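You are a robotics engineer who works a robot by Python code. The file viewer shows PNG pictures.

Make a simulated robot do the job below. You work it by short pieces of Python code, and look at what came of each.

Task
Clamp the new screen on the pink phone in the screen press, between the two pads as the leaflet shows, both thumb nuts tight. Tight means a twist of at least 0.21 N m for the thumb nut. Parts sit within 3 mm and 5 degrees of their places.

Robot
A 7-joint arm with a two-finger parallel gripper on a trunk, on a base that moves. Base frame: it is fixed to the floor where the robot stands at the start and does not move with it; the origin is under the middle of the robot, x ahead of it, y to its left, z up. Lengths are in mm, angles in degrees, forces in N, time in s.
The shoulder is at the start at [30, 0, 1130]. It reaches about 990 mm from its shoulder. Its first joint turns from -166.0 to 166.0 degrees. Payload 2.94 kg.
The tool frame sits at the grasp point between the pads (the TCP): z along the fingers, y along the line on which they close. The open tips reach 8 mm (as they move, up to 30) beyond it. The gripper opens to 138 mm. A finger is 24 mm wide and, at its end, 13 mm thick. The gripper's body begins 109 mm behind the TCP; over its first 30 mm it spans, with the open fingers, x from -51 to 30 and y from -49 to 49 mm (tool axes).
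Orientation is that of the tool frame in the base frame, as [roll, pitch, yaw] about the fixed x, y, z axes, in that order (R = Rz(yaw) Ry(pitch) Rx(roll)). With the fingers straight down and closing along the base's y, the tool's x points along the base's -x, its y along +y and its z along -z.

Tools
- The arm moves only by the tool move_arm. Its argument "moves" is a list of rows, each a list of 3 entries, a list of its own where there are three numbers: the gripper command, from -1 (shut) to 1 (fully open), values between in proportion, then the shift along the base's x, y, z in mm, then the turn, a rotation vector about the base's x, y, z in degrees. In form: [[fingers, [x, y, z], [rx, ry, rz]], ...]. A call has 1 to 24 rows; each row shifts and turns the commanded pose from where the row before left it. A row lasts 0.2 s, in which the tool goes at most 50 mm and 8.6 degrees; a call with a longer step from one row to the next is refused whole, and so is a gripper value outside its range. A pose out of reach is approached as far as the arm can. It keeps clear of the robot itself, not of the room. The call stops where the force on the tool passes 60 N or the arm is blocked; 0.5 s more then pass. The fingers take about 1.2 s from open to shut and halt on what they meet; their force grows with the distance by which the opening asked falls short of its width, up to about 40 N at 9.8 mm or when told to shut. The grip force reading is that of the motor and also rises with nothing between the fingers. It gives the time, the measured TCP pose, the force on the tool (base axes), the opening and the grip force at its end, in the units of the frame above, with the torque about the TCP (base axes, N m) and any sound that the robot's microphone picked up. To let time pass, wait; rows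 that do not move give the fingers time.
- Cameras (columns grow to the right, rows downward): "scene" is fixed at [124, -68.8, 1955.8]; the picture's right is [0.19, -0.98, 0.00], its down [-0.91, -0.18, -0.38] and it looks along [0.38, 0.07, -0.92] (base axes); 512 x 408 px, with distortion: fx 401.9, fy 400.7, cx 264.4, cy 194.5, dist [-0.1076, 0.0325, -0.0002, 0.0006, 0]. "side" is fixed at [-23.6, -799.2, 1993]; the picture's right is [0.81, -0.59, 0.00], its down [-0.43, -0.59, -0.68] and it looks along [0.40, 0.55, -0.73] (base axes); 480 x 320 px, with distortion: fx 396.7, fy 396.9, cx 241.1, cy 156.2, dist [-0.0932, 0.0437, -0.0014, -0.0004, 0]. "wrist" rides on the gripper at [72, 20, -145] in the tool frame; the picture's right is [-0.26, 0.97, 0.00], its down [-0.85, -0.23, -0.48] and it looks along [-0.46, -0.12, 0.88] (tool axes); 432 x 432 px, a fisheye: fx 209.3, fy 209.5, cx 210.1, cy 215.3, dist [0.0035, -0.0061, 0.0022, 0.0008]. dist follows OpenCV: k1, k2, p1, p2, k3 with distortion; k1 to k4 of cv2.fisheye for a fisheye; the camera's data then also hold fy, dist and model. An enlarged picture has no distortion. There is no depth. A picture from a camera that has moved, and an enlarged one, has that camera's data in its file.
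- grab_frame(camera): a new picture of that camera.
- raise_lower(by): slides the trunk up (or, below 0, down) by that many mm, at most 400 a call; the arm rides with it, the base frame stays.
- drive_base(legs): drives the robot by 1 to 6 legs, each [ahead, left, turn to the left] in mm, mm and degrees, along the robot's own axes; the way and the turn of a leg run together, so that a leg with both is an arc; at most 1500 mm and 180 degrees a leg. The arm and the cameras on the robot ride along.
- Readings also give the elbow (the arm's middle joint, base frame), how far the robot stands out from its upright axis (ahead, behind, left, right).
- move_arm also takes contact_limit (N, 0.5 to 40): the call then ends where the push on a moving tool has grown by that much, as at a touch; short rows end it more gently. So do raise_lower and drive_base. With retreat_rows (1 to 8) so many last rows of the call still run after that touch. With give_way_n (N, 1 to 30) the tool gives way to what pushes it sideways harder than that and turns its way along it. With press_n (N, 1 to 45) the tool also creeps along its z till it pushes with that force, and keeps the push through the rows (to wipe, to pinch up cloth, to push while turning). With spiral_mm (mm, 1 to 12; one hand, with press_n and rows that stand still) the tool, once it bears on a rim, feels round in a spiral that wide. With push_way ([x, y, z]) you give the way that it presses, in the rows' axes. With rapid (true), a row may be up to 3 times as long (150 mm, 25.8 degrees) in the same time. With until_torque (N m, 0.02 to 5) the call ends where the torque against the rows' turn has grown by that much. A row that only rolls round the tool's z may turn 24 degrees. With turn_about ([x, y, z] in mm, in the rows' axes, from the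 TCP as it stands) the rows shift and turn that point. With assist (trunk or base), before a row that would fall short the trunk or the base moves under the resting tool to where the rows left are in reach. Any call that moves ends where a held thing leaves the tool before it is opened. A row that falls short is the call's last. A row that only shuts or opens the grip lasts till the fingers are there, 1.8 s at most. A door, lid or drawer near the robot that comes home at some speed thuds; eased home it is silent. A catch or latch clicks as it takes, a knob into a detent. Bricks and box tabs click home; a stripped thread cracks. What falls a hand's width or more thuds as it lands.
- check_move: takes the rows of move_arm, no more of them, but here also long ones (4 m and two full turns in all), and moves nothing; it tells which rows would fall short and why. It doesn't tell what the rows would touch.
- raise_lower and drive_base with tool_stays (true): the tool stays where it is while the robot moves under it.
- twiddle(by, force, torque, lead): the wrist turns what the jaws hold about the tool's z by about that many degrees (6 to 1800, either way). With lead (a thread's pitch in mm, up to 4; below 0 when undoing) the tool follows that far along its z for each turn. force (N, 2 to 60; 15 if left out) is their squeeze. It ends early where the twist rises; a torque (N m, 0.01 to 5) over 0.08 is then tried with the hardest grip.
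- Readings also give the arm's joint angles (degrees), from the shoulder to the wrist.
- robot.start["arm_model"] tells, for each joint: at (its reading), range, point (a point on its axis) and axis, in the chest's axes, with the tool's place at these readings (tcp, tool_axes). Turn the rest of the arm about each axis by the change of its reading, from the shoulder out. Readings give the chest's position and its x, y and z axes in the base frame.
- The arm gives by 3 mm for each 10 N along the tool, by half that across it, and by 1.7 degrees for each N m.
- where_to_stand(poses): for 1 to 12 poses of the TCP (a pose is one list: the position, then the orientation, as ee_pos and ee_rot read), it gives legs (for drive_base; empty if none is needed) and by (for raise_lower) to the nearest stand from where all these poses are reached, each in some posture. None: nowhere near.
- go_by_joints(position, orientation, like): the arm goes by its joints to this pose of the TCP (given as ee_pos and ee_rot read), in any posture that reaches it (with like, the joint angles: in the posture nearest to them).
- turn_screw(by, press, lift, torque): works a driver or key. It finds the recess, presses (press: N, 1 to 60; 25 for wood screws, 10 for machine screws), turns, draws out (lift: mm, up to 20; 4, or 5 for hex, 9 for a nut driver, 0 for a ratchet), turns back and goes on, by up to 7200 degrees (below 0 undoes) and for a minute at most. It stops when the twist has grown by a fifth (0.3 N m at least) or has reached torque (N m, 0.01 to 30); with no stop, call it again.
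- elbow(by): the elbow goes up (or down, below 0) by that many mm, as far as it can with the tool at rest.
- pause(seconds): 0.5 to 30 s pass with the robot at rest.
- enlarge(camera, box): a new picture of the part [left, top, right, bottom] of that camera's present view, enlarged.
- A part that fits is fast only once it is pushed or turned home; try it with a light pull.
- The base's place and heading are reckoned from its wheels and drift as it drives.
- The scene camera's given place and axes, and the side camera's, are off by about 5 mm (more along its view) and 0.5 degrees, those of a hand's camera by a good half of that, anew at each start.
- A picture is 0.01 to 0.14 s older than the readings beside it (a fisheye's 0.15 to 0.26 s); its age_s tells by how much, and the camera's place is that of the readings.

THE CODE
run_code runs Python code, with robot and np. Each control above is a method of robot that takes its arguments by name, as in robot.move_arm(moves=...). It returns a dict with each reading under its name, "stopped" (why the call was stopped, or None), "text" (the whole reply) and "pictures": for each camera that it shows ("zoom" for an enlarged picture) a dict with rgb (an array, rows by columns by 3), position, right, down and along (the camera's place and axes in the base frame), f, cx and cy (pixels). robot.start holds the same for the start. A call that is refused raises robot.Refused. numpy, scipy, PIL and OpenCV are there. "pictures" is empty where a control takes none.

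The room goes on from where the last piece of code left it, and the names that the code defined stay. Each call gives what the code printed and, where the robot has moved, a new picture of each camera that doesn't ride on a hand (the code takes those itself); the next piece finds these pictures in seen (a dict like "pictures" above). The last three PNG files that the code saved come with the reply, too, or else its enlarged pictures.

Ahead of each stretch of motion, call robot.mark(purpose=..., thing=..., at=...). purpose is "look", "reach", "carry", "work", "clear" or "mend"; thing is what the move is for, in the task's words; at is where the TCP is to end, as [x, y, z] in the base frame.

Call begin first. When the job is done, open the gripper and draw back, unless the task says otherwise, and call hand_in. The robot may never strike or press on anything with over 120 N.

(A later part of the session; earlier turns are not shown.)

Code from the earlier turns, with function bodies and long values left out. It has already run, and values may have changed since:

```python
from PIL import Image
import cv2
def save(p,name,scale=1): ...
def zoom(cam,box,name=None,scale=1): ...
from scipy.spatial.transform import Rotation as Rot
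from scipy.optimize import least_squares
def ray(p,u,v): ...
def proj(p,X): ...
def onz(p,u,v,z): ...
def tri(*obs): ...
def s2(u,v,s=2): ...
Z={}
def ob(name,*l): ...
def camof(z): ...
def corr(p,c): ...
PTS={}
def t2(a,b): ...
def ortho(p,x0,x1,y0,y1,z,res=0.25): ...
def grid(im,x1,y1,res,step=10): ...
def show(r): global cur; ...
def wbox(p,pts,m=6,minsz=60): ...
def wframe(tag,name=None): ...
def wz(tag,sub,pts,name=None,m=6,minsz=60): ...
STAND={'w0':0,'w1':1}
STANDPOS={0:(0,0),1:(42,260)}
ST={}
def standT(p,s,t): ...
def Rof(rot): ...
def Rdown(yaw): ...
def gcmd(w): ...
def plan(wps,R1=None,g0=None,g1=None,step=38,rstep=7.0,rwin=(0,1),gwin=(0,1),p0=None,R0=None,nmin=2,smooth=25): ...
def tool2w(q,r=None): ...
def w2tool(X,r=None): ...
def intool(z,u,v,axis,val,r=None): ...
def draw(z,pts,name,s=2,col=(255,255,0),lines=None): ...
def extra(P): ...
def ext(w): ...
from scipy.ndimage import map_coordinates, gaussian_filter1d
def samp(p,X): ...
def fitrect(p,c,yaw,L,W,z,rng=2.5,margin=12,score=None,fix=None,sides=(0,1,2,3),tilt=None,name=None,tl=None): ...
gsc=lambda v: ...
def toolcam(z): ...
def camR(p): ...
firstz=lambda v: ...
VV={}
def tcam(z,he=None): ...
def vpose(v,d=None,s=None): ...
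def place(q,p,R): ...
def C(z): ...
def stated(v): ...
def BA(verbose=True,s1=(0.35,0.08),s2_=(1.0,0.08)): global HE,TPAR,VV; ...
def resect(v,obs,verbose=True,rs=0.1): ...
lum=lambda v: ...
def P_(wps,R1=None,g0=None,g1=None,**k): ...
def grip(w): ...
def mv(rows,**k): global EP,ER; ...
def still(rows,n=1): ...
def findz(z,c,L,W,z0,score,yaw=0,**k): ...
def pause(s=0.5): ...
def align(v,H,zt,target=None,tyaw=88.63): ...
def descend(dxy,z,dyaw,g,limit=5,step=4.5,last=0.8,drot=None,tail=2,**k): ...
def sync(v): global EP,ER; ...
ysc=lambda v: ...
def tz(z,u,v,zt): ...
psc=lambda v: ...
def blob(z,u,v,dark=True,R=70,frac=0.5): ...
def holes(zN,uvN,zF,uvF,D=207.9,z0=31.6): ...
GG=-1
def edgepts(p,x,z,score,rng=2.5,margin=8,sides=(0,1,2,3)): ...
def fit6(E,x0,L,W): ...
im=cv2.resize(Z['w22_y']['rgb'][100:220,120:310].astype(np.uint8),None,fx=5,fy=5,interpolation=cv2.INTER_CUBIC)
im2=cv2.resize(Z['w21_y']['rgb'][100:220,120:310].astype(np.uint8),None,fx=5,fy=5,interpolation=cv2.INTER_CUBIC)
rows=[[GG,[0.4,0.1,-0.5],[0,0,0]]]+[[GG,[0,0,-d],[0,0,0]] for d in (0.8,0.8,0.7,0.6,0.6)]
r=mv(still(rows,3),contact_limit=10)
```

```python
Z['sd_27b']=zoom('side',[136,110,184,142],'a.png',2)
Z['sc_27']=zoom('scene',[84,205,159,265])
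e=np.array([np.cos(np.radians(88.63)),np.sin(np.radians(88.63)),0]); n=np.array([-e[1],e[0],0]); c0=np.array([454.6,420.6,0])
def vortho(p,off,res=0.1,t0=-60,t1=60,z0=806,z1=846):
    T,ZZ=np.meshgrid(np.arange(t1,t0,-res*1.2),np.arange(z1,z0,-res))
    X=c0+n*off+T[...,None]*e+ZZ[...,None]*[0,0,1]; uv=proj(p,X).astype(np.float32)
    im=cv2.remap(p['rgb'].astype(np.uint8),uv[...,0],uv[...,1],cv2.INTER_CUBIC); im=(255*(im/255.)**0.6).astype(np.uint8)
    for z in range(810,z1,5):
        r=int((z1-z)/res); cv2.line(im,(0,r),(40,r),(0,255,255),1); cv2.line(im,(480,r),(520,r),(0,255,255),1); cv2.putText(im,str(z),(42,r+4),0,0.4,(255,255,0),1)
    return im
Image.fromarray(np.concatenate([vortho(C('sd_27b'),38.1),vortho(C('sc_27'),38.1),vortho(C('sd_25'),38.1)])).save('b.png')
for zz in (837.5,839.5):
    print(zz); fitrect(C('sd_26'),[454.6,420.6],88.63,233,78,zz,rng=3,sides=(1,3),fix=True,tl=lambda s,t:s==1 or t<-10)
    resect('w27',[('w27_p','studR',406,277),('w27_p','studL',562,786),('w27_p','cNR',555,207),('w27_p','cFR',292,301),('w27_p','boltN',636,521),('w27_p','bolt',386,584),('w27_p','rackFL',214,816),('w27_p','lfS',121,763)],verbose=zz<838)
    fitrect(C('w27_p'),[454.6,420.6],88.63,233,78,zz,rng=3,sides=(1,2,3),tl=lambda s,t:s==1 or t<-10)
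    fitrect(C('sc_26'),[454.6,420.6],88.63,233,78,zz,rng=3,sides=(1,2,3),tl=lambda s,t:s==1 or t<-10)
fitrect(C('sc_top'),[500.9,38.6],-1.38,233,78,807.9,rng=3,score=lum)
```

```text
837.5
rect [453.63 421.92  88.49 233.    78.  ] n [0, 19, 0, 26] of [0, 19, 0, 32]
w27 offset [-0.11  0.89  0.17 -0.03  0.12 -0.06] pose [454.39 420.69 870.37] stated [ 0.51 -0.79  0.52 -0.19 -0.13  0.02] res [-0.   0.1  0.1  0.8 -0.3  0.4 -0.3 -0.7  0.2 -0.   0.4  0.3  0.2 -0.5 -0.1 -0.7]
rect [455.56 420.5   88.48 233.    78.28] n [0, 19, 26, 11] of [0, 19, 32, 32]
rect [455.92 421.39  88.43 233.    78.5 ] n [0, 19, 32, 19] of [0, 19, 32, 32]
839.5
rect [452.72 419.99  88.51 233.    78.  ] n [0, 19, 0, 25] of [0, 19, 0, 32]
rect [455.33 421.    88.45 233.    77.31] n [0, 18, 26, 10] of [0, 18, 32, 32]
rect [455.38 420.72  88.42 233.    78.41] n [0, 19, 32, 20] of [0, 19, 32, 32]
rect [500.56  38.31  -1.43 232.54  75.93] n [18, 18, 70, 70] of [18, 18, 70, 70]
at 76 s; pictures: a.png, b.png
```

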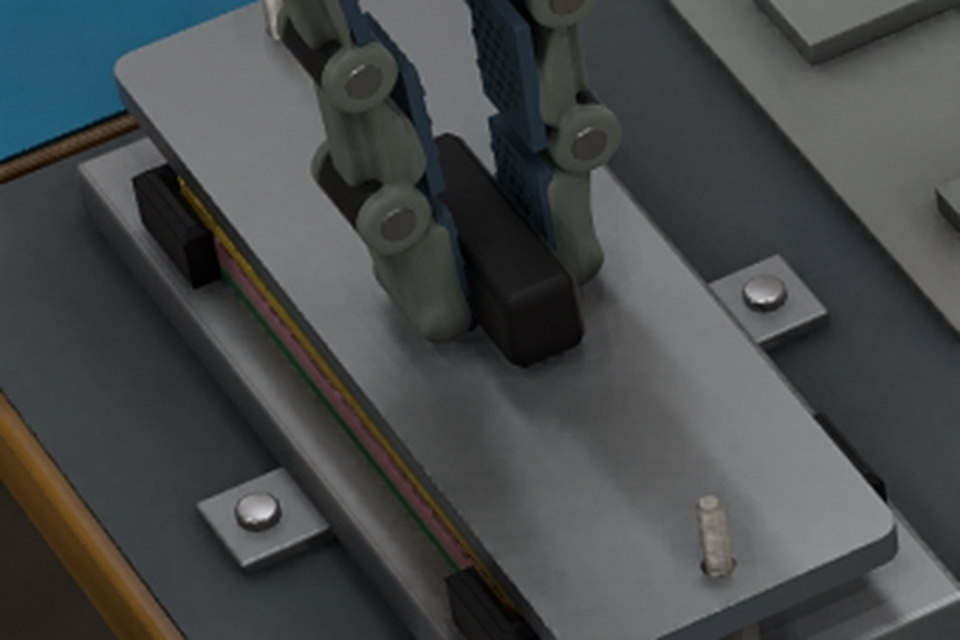

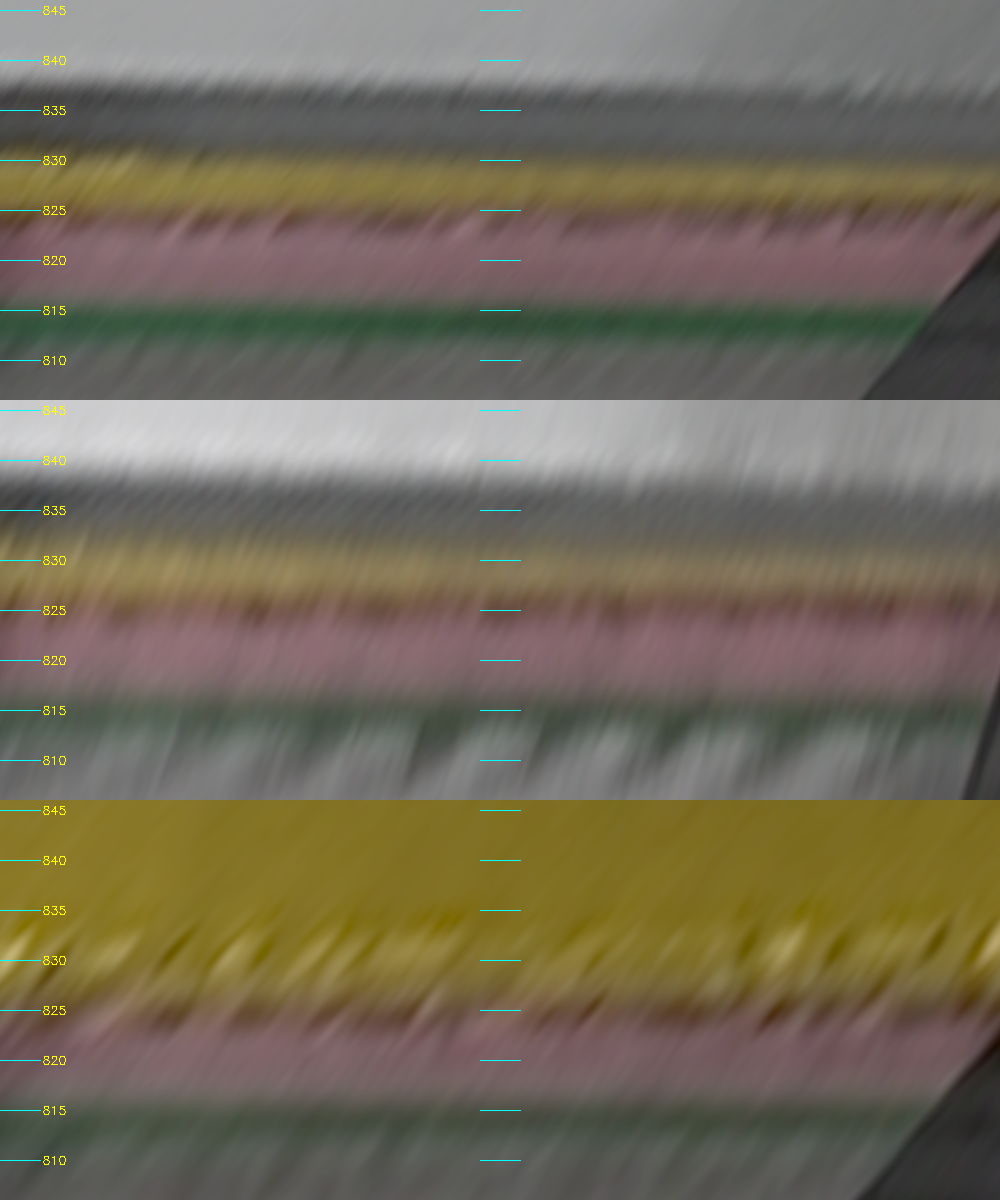

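```python
Z['sc_legs']=zoom('scene',[110,285,260,405],'a.png',2)
Z['sd_legs']=zoom('side',[30,180,240,320],'b.png',2)
Z['sc_right']=zoom('scene',[340,215,512,353],'c.png',2)
A=C('sc_all');B=C('sd_all')
print('purple TR',t2((1058,279),(933,410)),'BR',PTS['lfP'])
print('sign',t2((1180,94),(1057,288)),t2((932,48),(903,187)))
print('table FR',t2((1148,373),(1041,612)))
```

```text
purple TR (array([ 816.18, -377.19, 1068.7 ]), [0.6732757603275537, 0.6732757603276642]) BR [ 665.73 -377.93  806.27]
sign (array([ 907.54, -423.88, 1261.1 ]), [0.004691394430914909, 0.004691394431066137]) (array([ 911.06, -184.94, 1259.91]), [0.8168658171422987, 0.8168658171423735])
table FR (array([ 896.58, -600.33,  796.09]), [0.4794092985228309, 0.4794092985231975])
at 76 s; pictures: a.png, b.png, c.png
```

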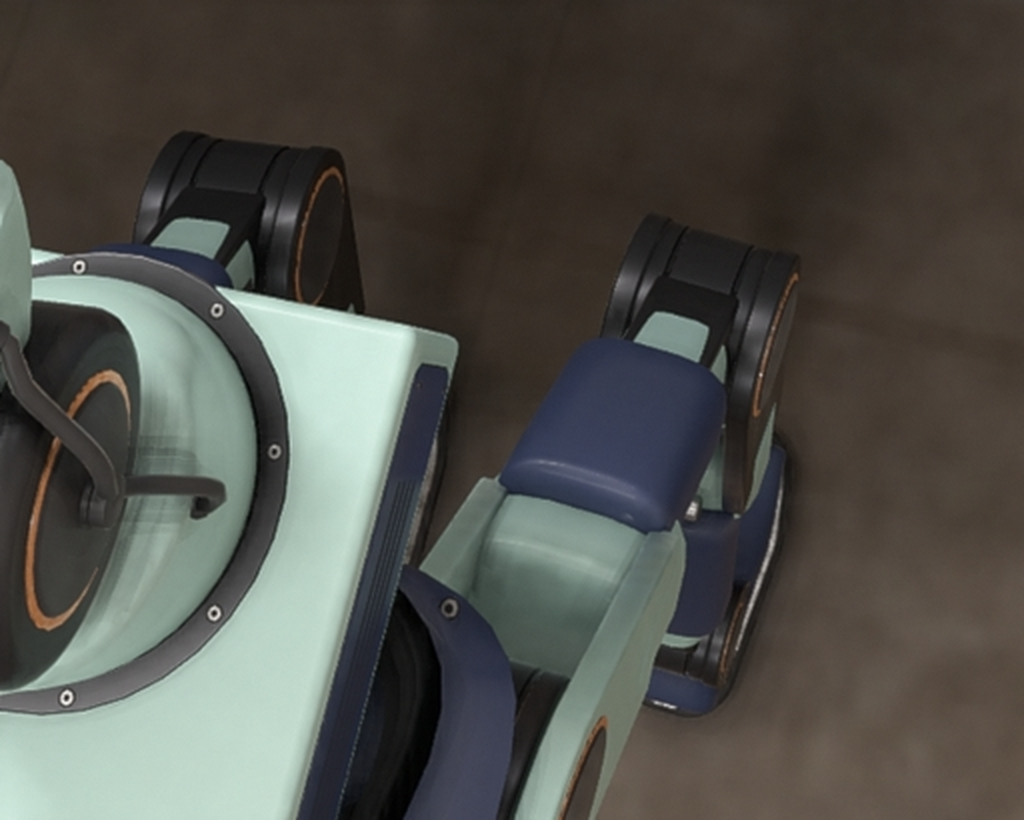

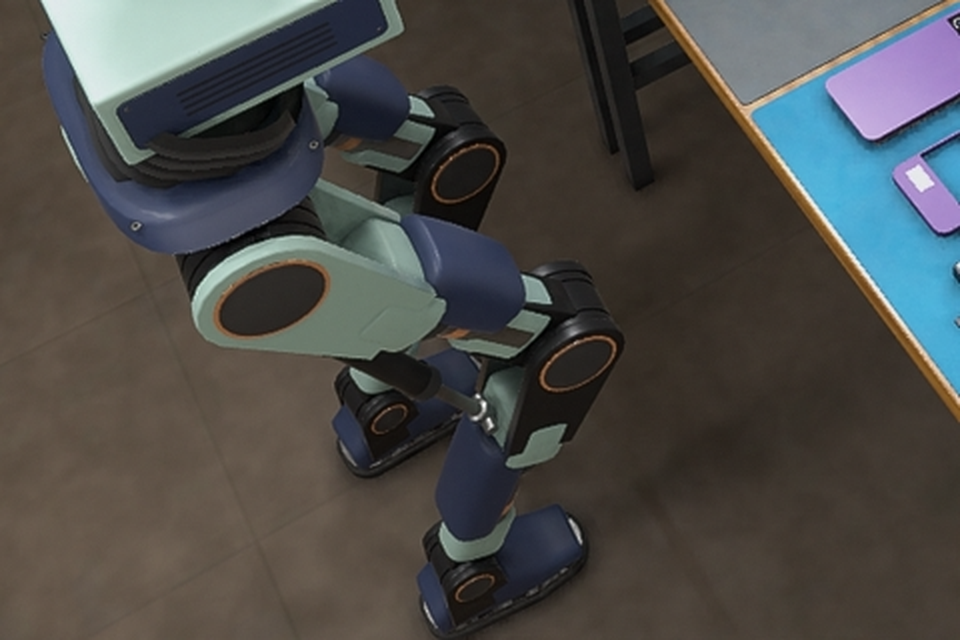

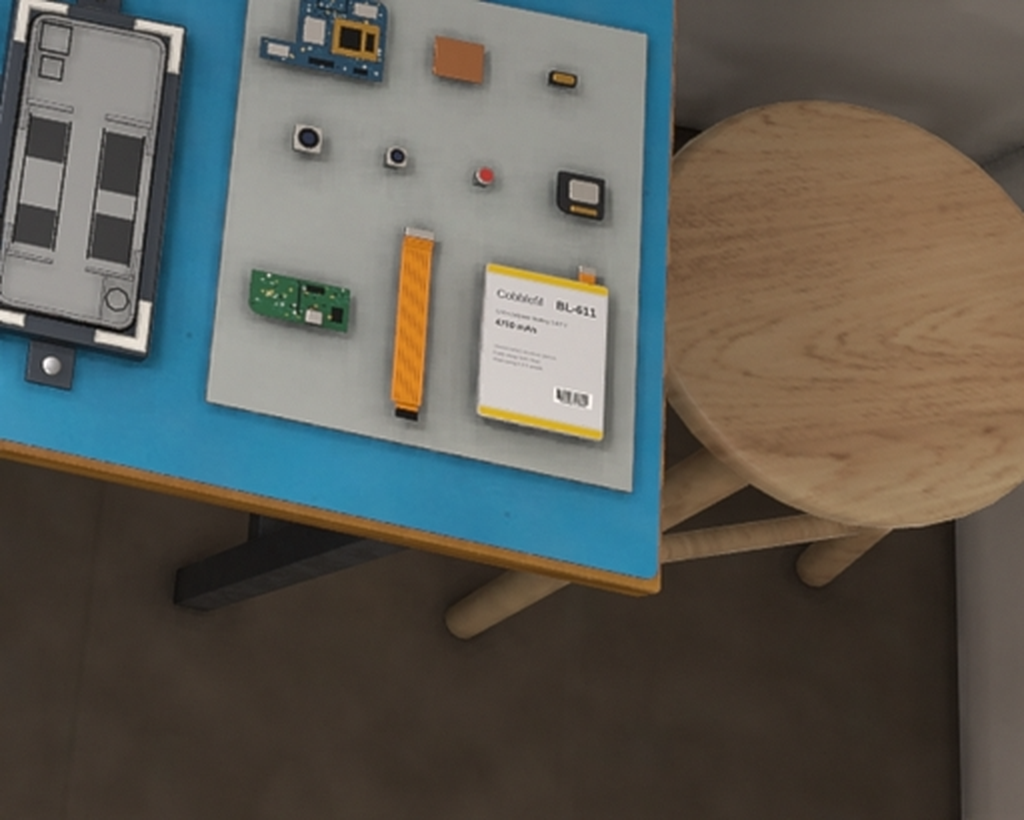

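```python
print('right knee hub',tri((C('sc_legs'),*s2(777,345)),(C('sd_legs'),*s2(578,364))))
print('hip screw',tri((C('sc_legs'),*s2(449,607)),(C('sd_legs'),*s2(314,145))))
print('table leg',onz(C('sc_right'),*s2(175,602),0),onz(C('sc_right'),*s2(205,611),0),'stool',onz(C('sc_right'),*s2(460,635),0),'wall',onz(C('sc_right'),*s2(958,700),0))
robot.mark(purpose='clear',thing='top plate',at=[454.6,420.6,873])
mv([[GG,[0,0,3.5],[0,0,0]],[gcmd(26),[0,0,0.5],[0,0,0]],[gcmd(34),[0,0,0.5],[0,0,0]],[gcmd(34),[0,0,0],[0,0,0]],[gcmd(34),[0,0,0],[0,0,0]]])
wframe('w28'); wz('w28','p',[tool2w([sx*118,sy*50,31]) for sx in(1,-1) for sy in (1,-1)],'a.png')
wz('w28','N',[tool2w([104,0,31])],'c.png',minsz=72)
Z['sd_28']=zoom('side',[136,110,184,142],'b.png',2)
```

```text
right knee hub (array([175.3 ,  78.51, 439.79]), [0.2528190997701853, 0.25281909977013306])
hip screw (array([ 44.36, 146.46, 840.8 ]), [0.004399386983631288, 0.0043993869836186335])
table leg [ 388.98 -543.29    0.  ] [ 386.46 -568.78    0.  ] stool [ 407.25 -781.07    0.  ] wall [  432.89 -1191.3      0.  ]
t 78.7 pos [454.6, 419.9, 870.3] rot [-179.7, -0.1, -91.5] F [-0.1, 0.4, 0.5] T [0.01, 0.0, -0.01] w 33.9 gf 0.0 stopped None
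   est [454.74 420.72 870.98] [179.97  -0.15 -91.56]
at 79 s; pictures: scene, side, a.png, c.png, b.png
```

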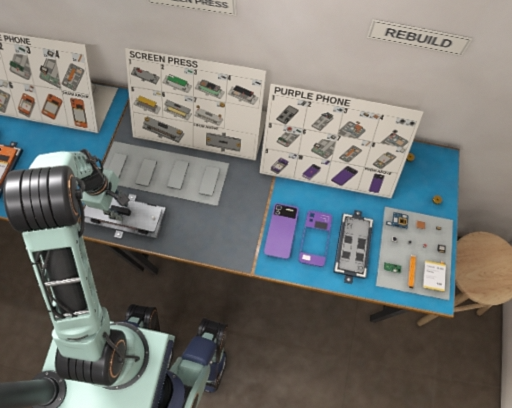

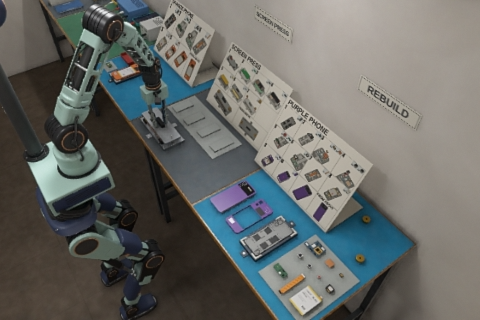

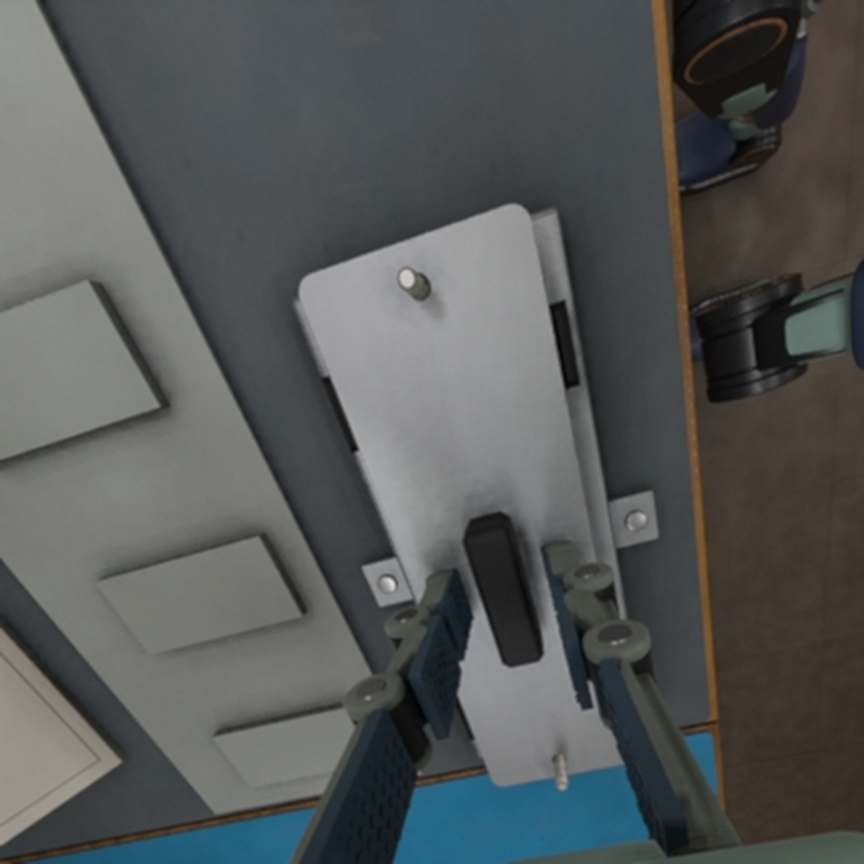

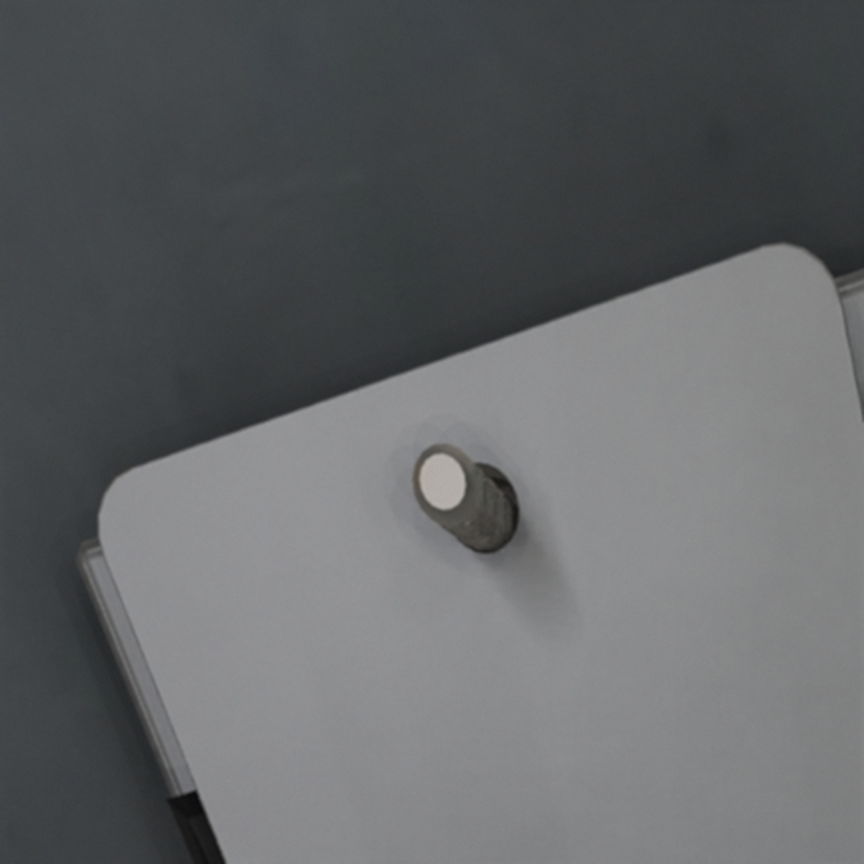

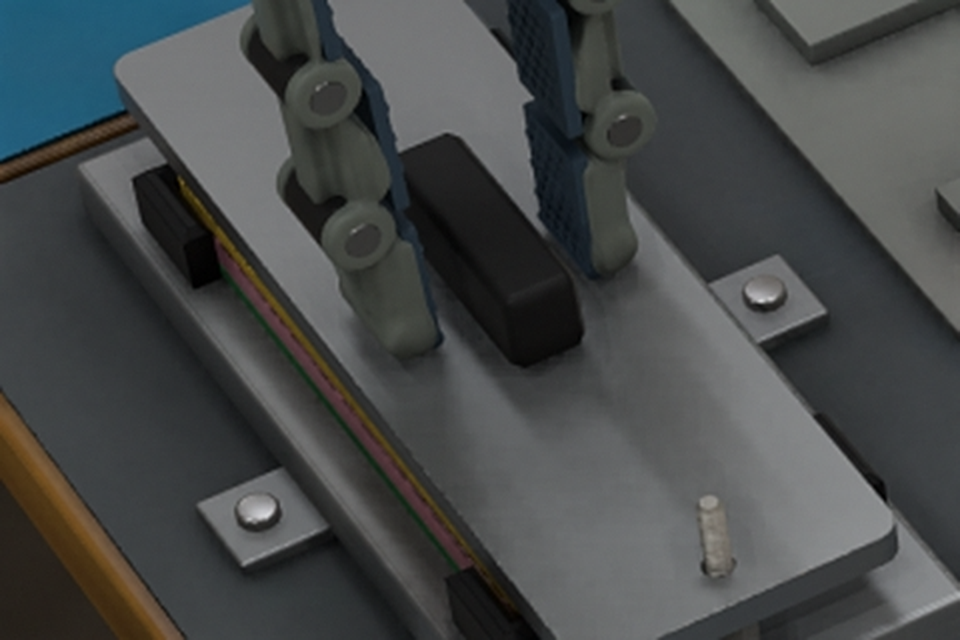

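```python
ims=[]
for nme in('nutN','nutF'):
    c=PTS[nme]
    ims.append(np.concatenate([grid((255*(ortho(C(z),c[0]-30,c[0]+30,c[1]-30,c[1]+30,c[2],0.125)/255.)**0.7).astype(np.uint8),c[0]+30,c[1]+30,0.125) for z in('sc_nut','sd_nut')],1))
Image.fromarray(np.concatenate(ims,0)).save('a.png')
def nutfit(p,c,z,r0=15.5,angs=None,verbose=True):
    c=np.array(c[:2],float)
    nsc=lambda v: v[:,0]-0.6*v[:,2]
    for it in range(2):
        P=[]
        for a in np.radians(np.arange(0,360,2) if angs is None else angs):
            d=np.arange(r0-2.5,r0+2.5,0.03); XY=c+np.outer(d,[np.cos(a),np.sin(a)]); v,ok=samp(p,np.c_[XY,np.full(len(d),z)])
            if not ok.all(): continue
            g=-gaussian_filter1d(nsc(v),7,order=1); i=np.argmax(g); P.append(XY[i])
        P=np.array(P)
        def res(x):
            q=P-x[:2]; a=np.radians(x[3]+30*np.arange(12)); return (q@np.array([np.cos(a),np.sin(a)])).max(1)-x[2]
        s=min((least_squares(res,[*c,r0,a0],loss='cauchy',f_scale=0.2) for a0 in(0,8,15,23)),key=lambda s:s.cost); x=s.x; c=x[:2]; r0=x[2]
    x[3]=(x[3]+15)%30-15
    if verbose: print('nut',x,'inliers',int((np.abs(s.fun)<0.25).sum()),len(P))
    return x
for nme in('nutN','nutF'):
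    for z in('sc_nut','sd_nut'): nutfit(C(z),PTS[nme],PTS[nme][2])
```

```text
nut [ 685.58 -521.41   13.71  -13.79] inliers 180 180
nut [ 685.81 -521.52   13.59  -12.37] inliers 172 180
nut [ 820.75 -427.57   13.69   -1.82] inliers 131 180
nut [ 820.62 -427.68   13.66   -0.58] inliers 169 180
at 79 s; pictures: a.png
```

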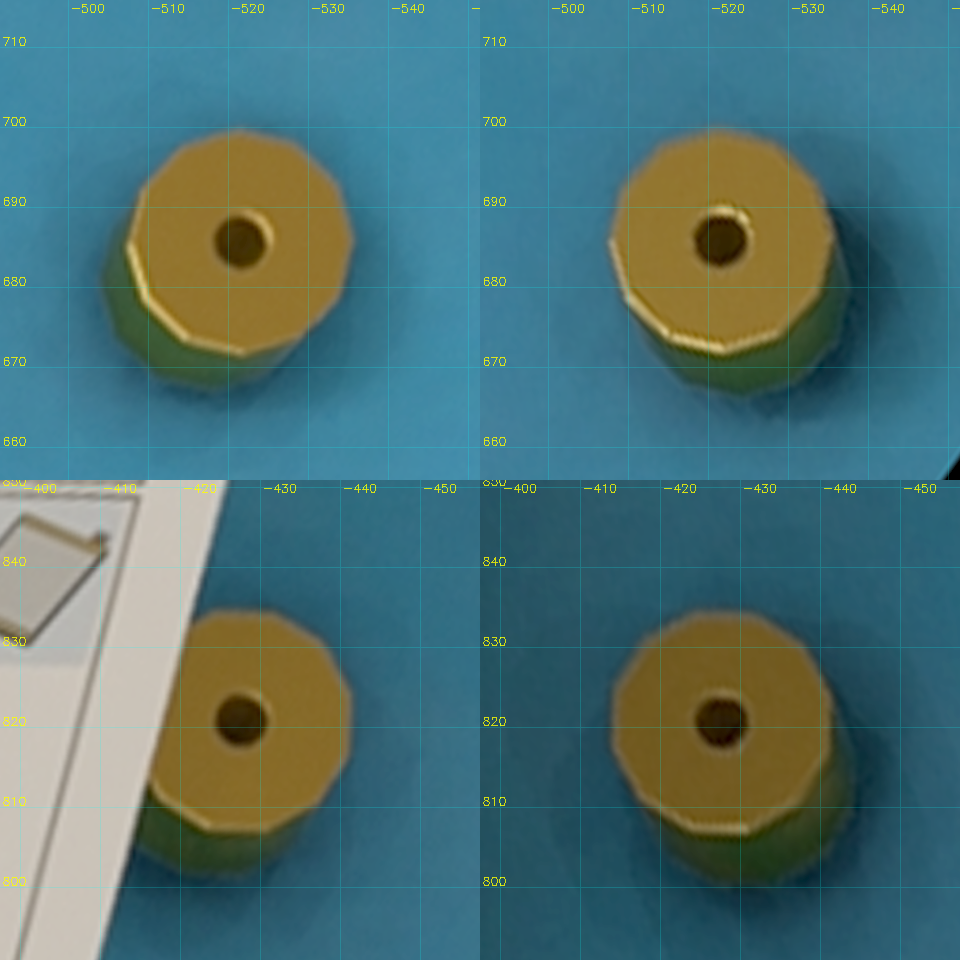

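```python
EP=np.array([454.5,420.7,870.8])
robot.mark(purpose='clear',thing='top plate',at=[475,405,945])
r=mv(P_([[455,420,915],[475,405,945]],Rdown(-100),gcmd(34),gcmd(44),step=30,gwin=(0.3,1)))
robot.mark(purpose='reach',thing='thumb nut',at=[685.9,-521.5,835])
r=show(robot.drive_base(legs=[[28,-480,0]])); print(r['text'])
```

```text
t 80.0 pos [476.4, 405.0, 943.9] rot [-179.9, -0.1, -99.8] F [-0.6, -0.5, -0.4] T [-0.04, 0.03, 0.0] w 43.4 gf 0.1 stopped None
   est [475. 405. 945.] [ 180.    0. -100.]
t 84.7 pos [502.2, -78.7, 943.7] rot [179.9, -0.2, -99.6] F [0.3, 0.5, -0.3] T [-0.03, 0.01, -0.01] w 43.4 gf 0.1 stopped None
time_s: 84.7
ee_pos: [502.2, -78.7, 943.7]
ee_rot: [179.9, -0.2, -99.6]
wrist_force: [0.3, 0.5, -0.3]
wrist_torque: [-0.03, 0.01, -0.01]
grip_width: 43.4
grip_force: 0.1
joint angles: [0.6, 23.8, 24.4, 115.5, -14.2, 43.6, -48.0]
elbow: [273.5, -210.6, 1446.9]
trunk travel left (down, up): [-350.0, 104.0]
robot x, y, heading: [70.6, -224.2, 0.1]
stands out: [486.0, 283.0, 283.0, 283.0]
chest position: [70.6, -225.1, 1129.3]
chest axes: [[1.0, 0.0036, 0.0001], [-0.0036, 1.0, -0.0003], [-0.0001, 0.0003, 1.0]]
at 85 s; pictures: scene, side
```

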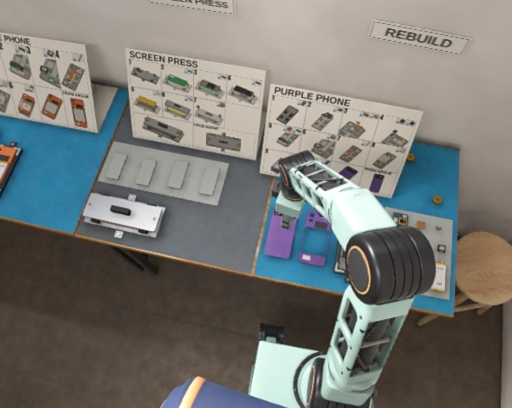

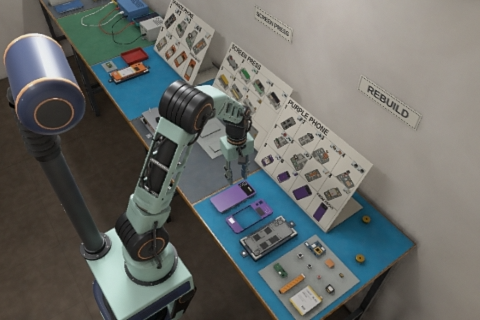

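```python
EP=np.array(cur['ee_pos']); ER=Rof(cur['ee_rot'])
STANDPOS[2]=(70,-225); ST[2]=np.zeros(6); STAND['w29']=2
wframe('w29','a.png')
wz('w29','a',[PTS[n] for n in['lens1','lens2','rackNR','rackFR','cFR','cNR','studR']],'b.png')
rows=P_([[600,-440,935],[685.9,-521.5,895],[685.9,-521.5,868]],Rdown(-103),gcmd(44),step=45,smooth=60)
print(len(rows),robot.check_move(moves=rows)['text'])
print(robot.check_move(moves=[[0,list(np.array([685.9,-521.5,830])-EP),[0,0,0]],[0,[-150,300,90],[0,0,0]],[0,[-84,538,0],[0,0,0]],[0,[0,0,-55],[0,0,0]]])['text'])
```

```text
16 every row is in reach
every row is in reach
at 85 s; pictures: scene, side, a.png, b.png
```

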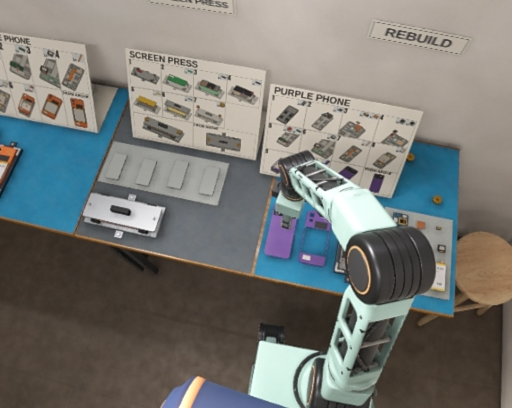

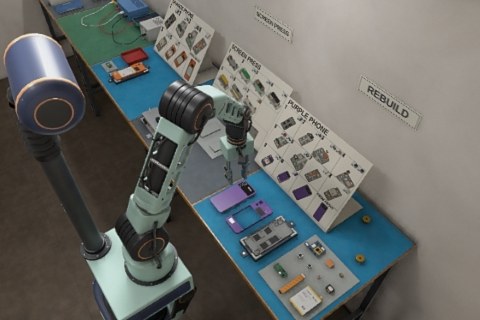

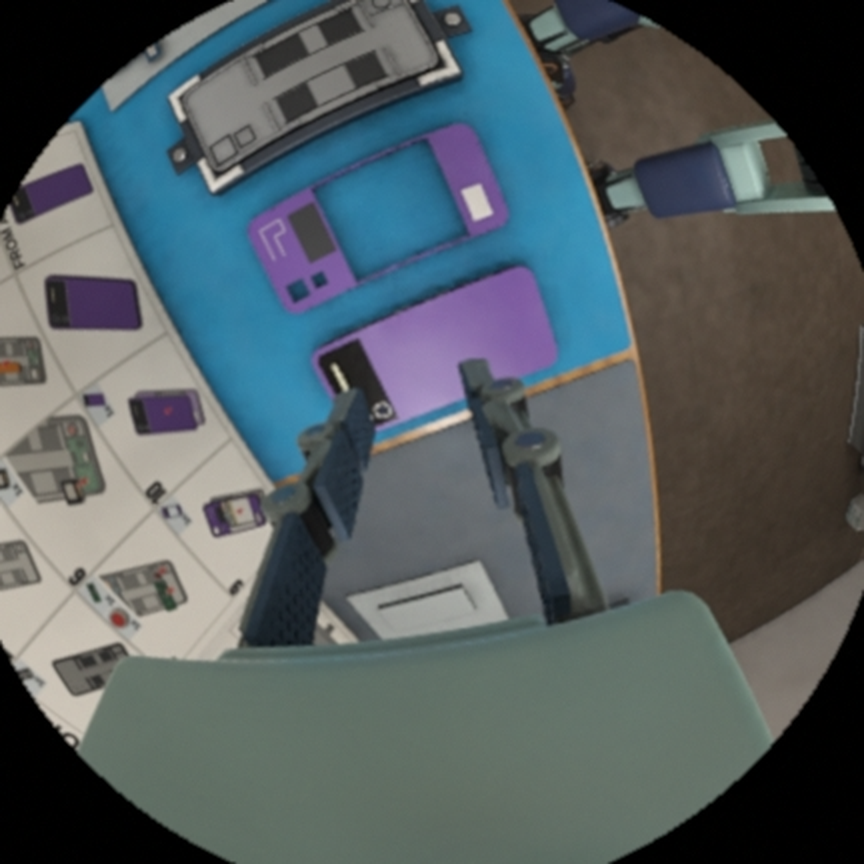

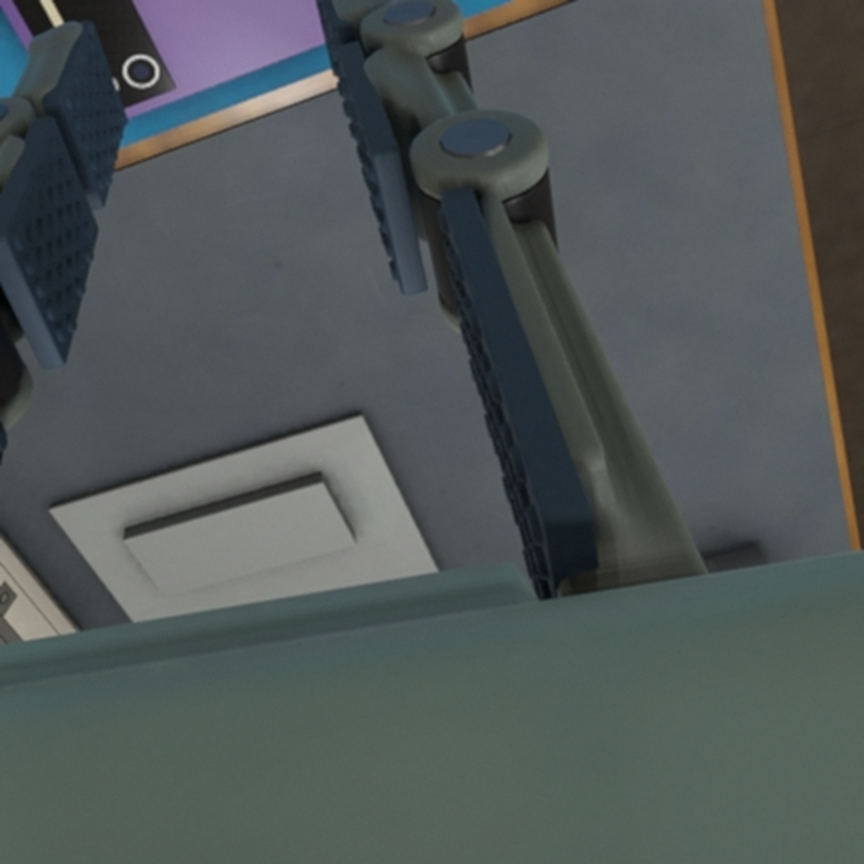

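```python
off=[]
for z,nm,u,v in [('w29_a','lens2',141,71),('w29_a','rackNR',362,415),('w29_a','rackFR',50,509),('w29_all','lfP',82,122)]:
    d=onz(C(z),*s2(u,v),PTS[nm][2])-PTS[nm]; off.append(d); print(nm,d)
o=np.mean(off[:3],0); tgt=PTS['nutN']+o; print(tgt)
assert np.linalg.norm(o)<15
robot.mark(purpose='reach',thing='thumb nut',at=[float(tgt[0]),float(tgt[1]),835])
rows=still(P_([[615,-440,935],[tgt[0],tgt[1],900],[tgt[0],tgt[1],868]],Rdown(-103),gcmd(44),step=45,smooth=60),2)
r=mv(rows); print(r['joint angles'])
STAND['w30']=2; wframe('w30','a.png'); wz('w30','n',[tool2w([0,0,52])],'b.png',minsz=72)
Z['sd_30']=zoom('side',[322,208,412,268],'c.png',2)
```

```text
lens2 [-2.04 -4.7   0.  ]
rackNR [-2.48 -4.96  0.  ]
rackFR [-3.69 -5.22  0.  ]
lfP [-4.57  1.46  0.  ]
[ 683.18 -526.42  816.76]
t 88.4 pos [683.0, -526.3, 868.2] rot [-179.9, 0.0, -102.9] F [-0.2, -0.1, 0.6] T [0.0, -0.02, 0.02] w 43.4 gf 0.2 stopped None
   est [ 683.18 -526.42  868.  ] [ 180.    0. -103.]
[34.7, 61.7, 15.2, 57.4, -15.2, 62.5, -97.1]
at 88 s; pictures: scene, side, a.png, b.png, c.png
```

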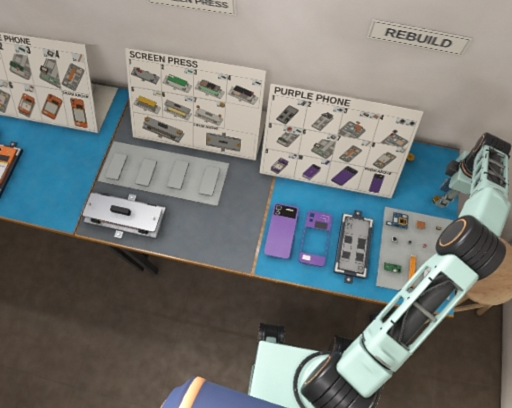

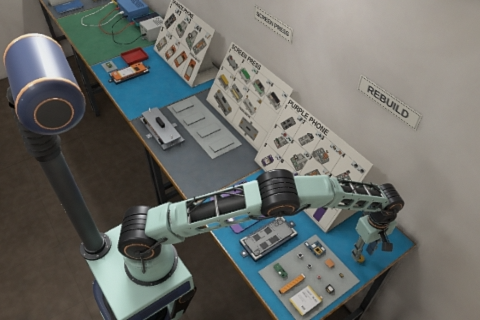

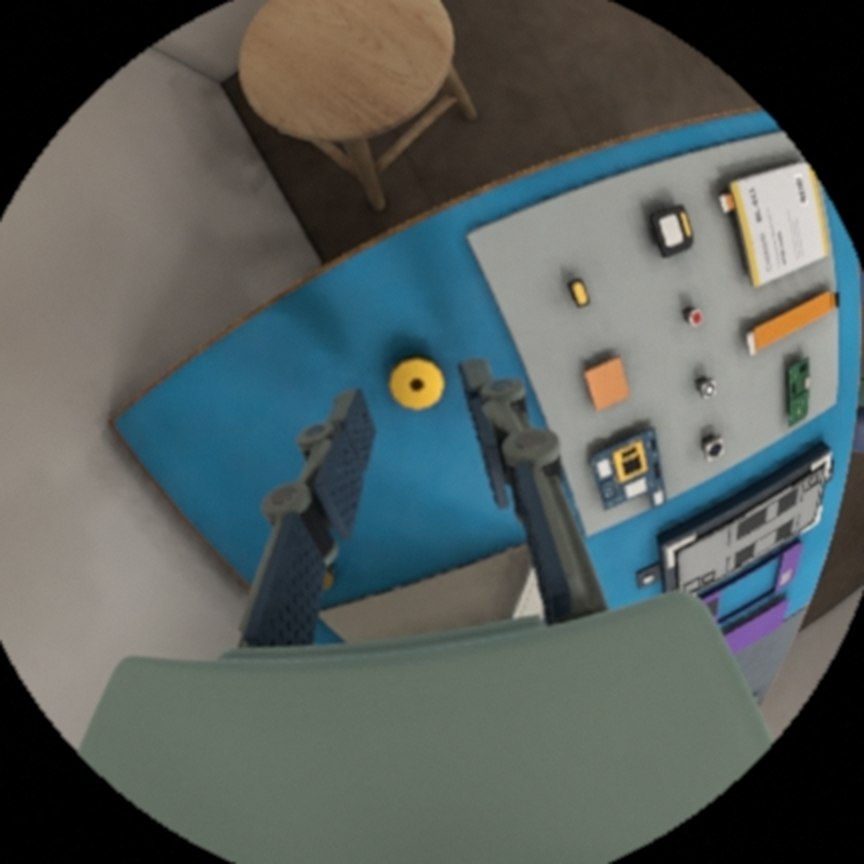

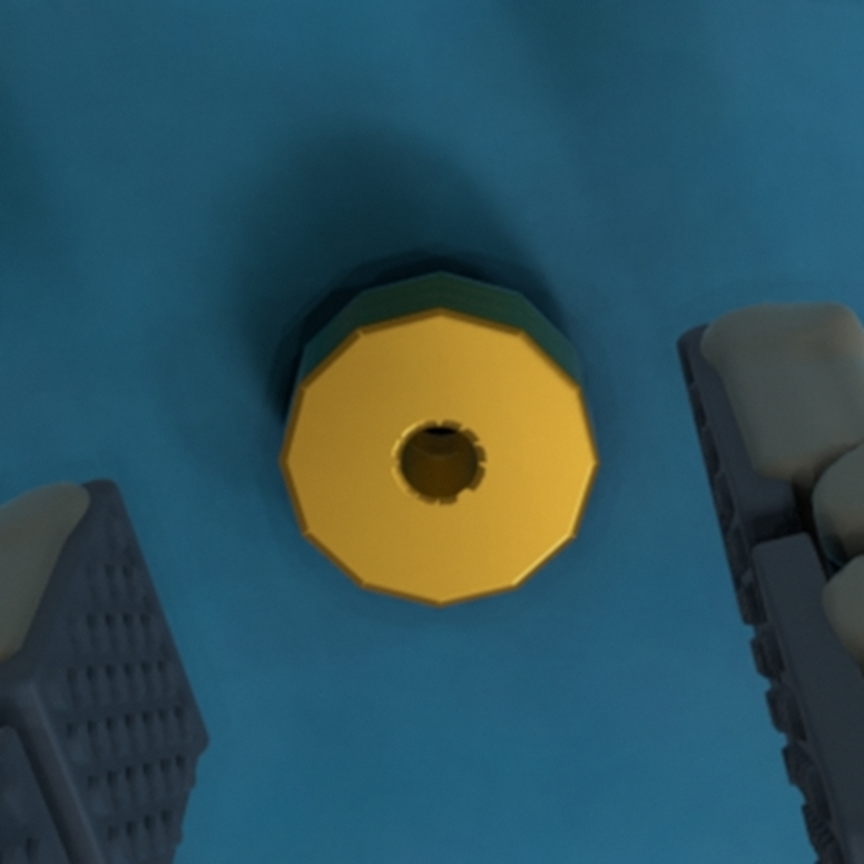

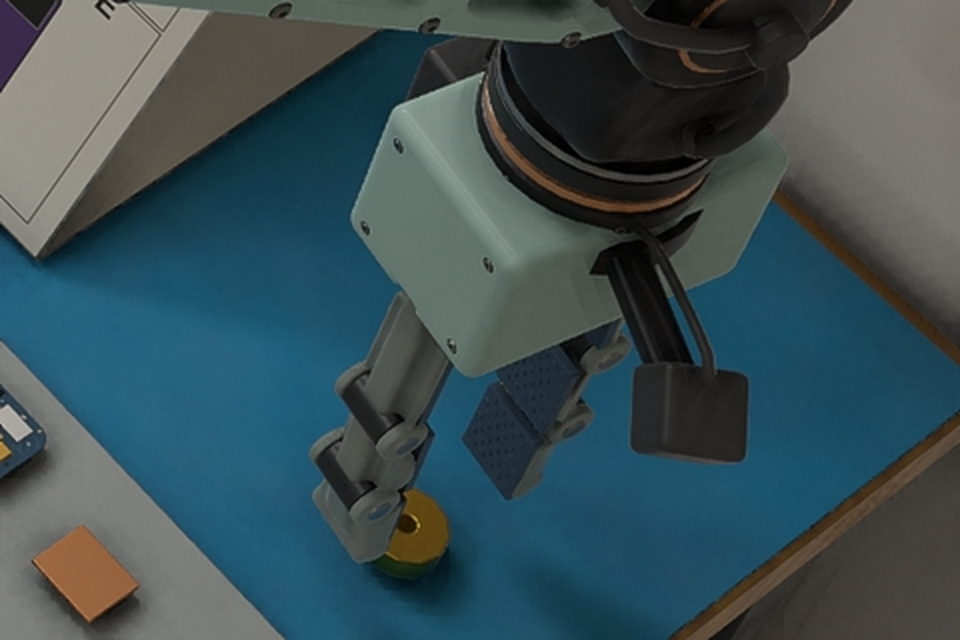

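```python
for zt in (52,58): x=nutfit(tcam('w30_n'),tz('w30_n',440,460,zt),zt,r0=13.8)
def worldtool(v):
    return vpose(v)
p,R=vpose('w30'); sd=C('sd_30')
hw=cur['grip_width']/2+0.5
tips=[p+R@np.array([sx*12,-hw,30.2]) for sx in(1,-1)]
e_=(proj(sd,np.array(tips))+.5)*2-.5-np.array([[513,499],[463,439]]); print('tip err px',e_)
uv=np.array([406,523])+e_.mean(0)
X,err=tri((sd,*s2(*uv)),(C('w30_n'),*s2(440,461))); print(X,err,'in tool',R.T@(X-p))
print('tray corners',tri((C('sc_right'),*s2(647,34)),(C('w30_all'),*s2(468,235))))
a=onz(C('sc_right'),*s2(647,34),802.6); b=onz(C('sc_nut'),*s2(60,769),802.6); print(a,b,np.linalg.norm(a-b))
for zt in(60,66): a=tz('w30_all',468,235,zt);b=tz('w30_all',588,536,zt); print(zt,np.linalg.norm(a-b))
# nut height from the near vertex, top and bottom
t_=tz('w30_n',441,310,55); o_,d_=ray(tcam('w30_n'),*s2(442,270)); k=((t_-o_)[:2]@d_[:2])/(d_[:2]@d_[:2]); print(t_,o_+k*d_)
```

```text
nut [-1.73 -0.37 13.41  0.18] inliers 180 180
nut [-4.07 -1.07 13.82  0.21] inliers 180 180
tip err px [[-5.09 13.97]
 [-0.46 10.95]]
[ 684.44 -523.21  812.64] [0.1860272720686255, 0.18602727206862418] in tool [-3.34 -0.61 55.56]
tray corners (array([ 629.09, -577.72,  804.43]), [1.9255979053044412, 1.9255979053044103])
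[ 631.24 -577.17  802.6 ] [ 635.58 -361.38  802.6 ] 215.83293775612967
60 209.87131970817467
66 216.05908598474068
[10.43  3.16 55.  ] [10.44  3.14 66.07]
at 88 s; pictures: none, as the robot has not moved
```

```python
d=ER.apply([-3.1,-0.65,35.0]); tgt=EP+d; print(tgt)
robot.mark(purpose='reach',thing='thumb nut',at=[float(v) for v in tgt])
rows=P_([EP+[d[0],d[1],-14],tgt],None,gcmd(44),gcmd(40),step=10,smooth=8)
r=mv(still(rows,1))
GG=gcmd(19); r=grip(19)
STAND['w31']=2; wframe('w31'); wz('w31','n',[tool2w([0,0,20])],'b.png',minsz=72)
x=nutfit(tcam('w31_n'),[0,0],20.5,r0=13.7)
```

```text
[ 684.51 -523.54  833.  ]
t 90.3 pos [685.4, -523.8, 832.5] rot [179.9, 0.0, -102.9] F [0.9, -0.6, 0.4] T [-0.02, 0.01, 0.02] w 39.9 gf 0.1 stopped None
   est [ 684.51 -523.54  833.  ] [ 180.    0. -103.]
t 90.8 pos [685.4, -523.8, 832.4] rot [179.9, 0.0, -102.9] F [0.8, 1.0, 0.3] T [0.02, 0.02, 0.0] w 27.2 gf 29.6 stopped None
   est [ 684.51 -523.54  833.  ] [ 180.    0. -103.]
nut [ 1.19 -0.38 13.6  -0.01] inliers 128 180
at 91 s; pictures: scene, side, b.png
```

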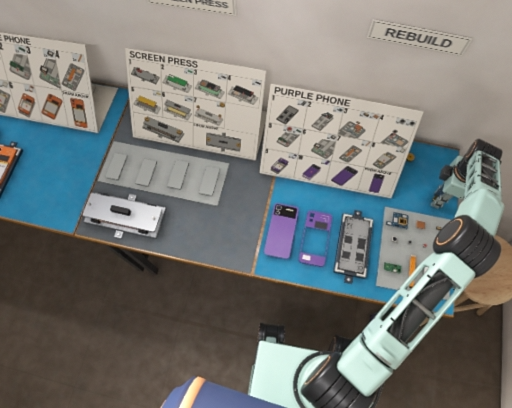

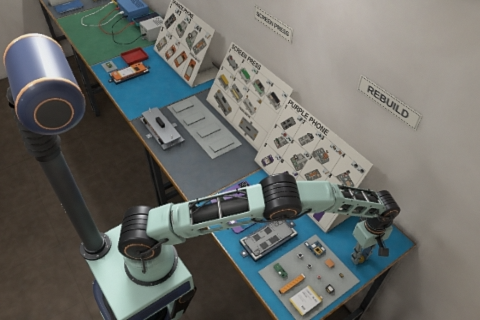

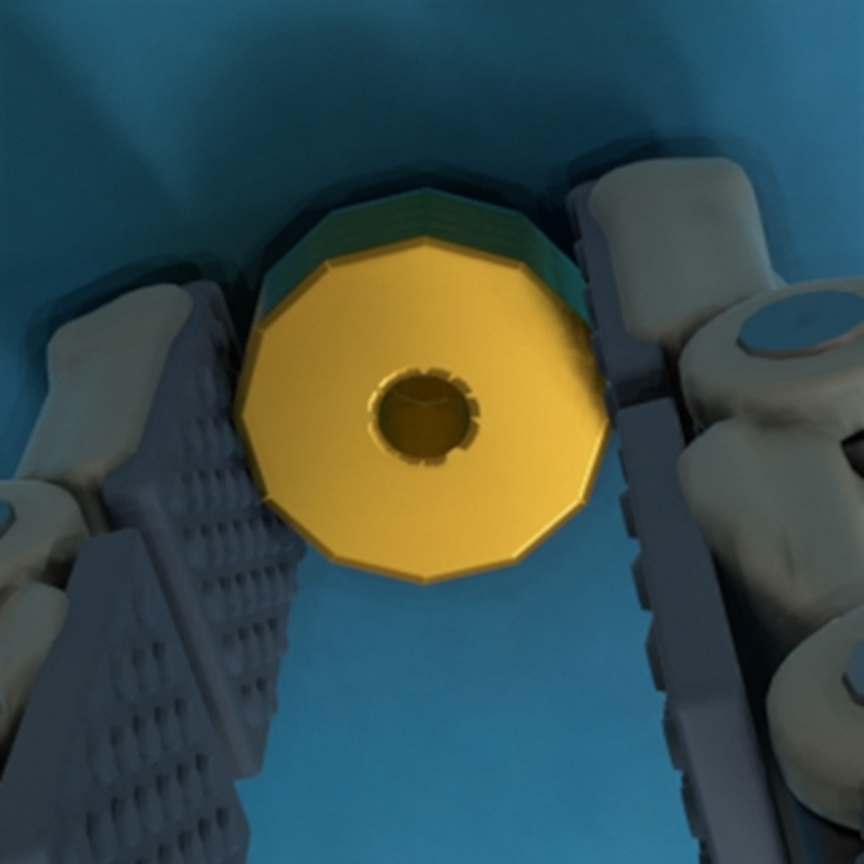

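```python
NUT=np.array([1.2,-0.35,20.5])
sR=PTS['studR']+[-2.2,-4.8,0]
tgt=sR-ER.apply([NUT[0],NUT[1],0]); tgt[2]=856.4+32.5+13; print(tgt)
robot.mark(purpose='carry',thing='thumb nut',at=[float(tgt[0]),float(tgt[1]),884])
pre=[[GG,[0,0,d],[0,0,0]] for d in (2,6)]
rows=plan([[680,-520,930],[560,-380,945],[tgt[0]+4,tgt[1]-25,945],tgt],None,GG,p0=EP+[0,0,8],R0=ER,step=49,smooth=70)
rows=still(pre+rows,2); print(len(rows))
if len(rows)>24:
    mv(rows[:16]) if False else None
print(robot.check_move(moves=rows[:24])['text'])
print([round(float(np.linalg.norm(r_[1])),1) for r_ in rows])
```

```text
[449.84 313.14 901.9 ]
31
every row is in reach
[2.0, 6.0, 3.5, 10.6, 17.7, 24.7, 31.4, 38.6, 45.8, 47.7, 47.7, 47.7, 47.8, 47.8, 47.8, 47.8, 47.8, 47.8, 47.8, 47.8, 47.8, 47.8, 45.8, 38.9, 31.8, 24.6, 17.6, 10.6, 3.5, 0.0, 0.0]
at 91 s; pictures: scene, side
```

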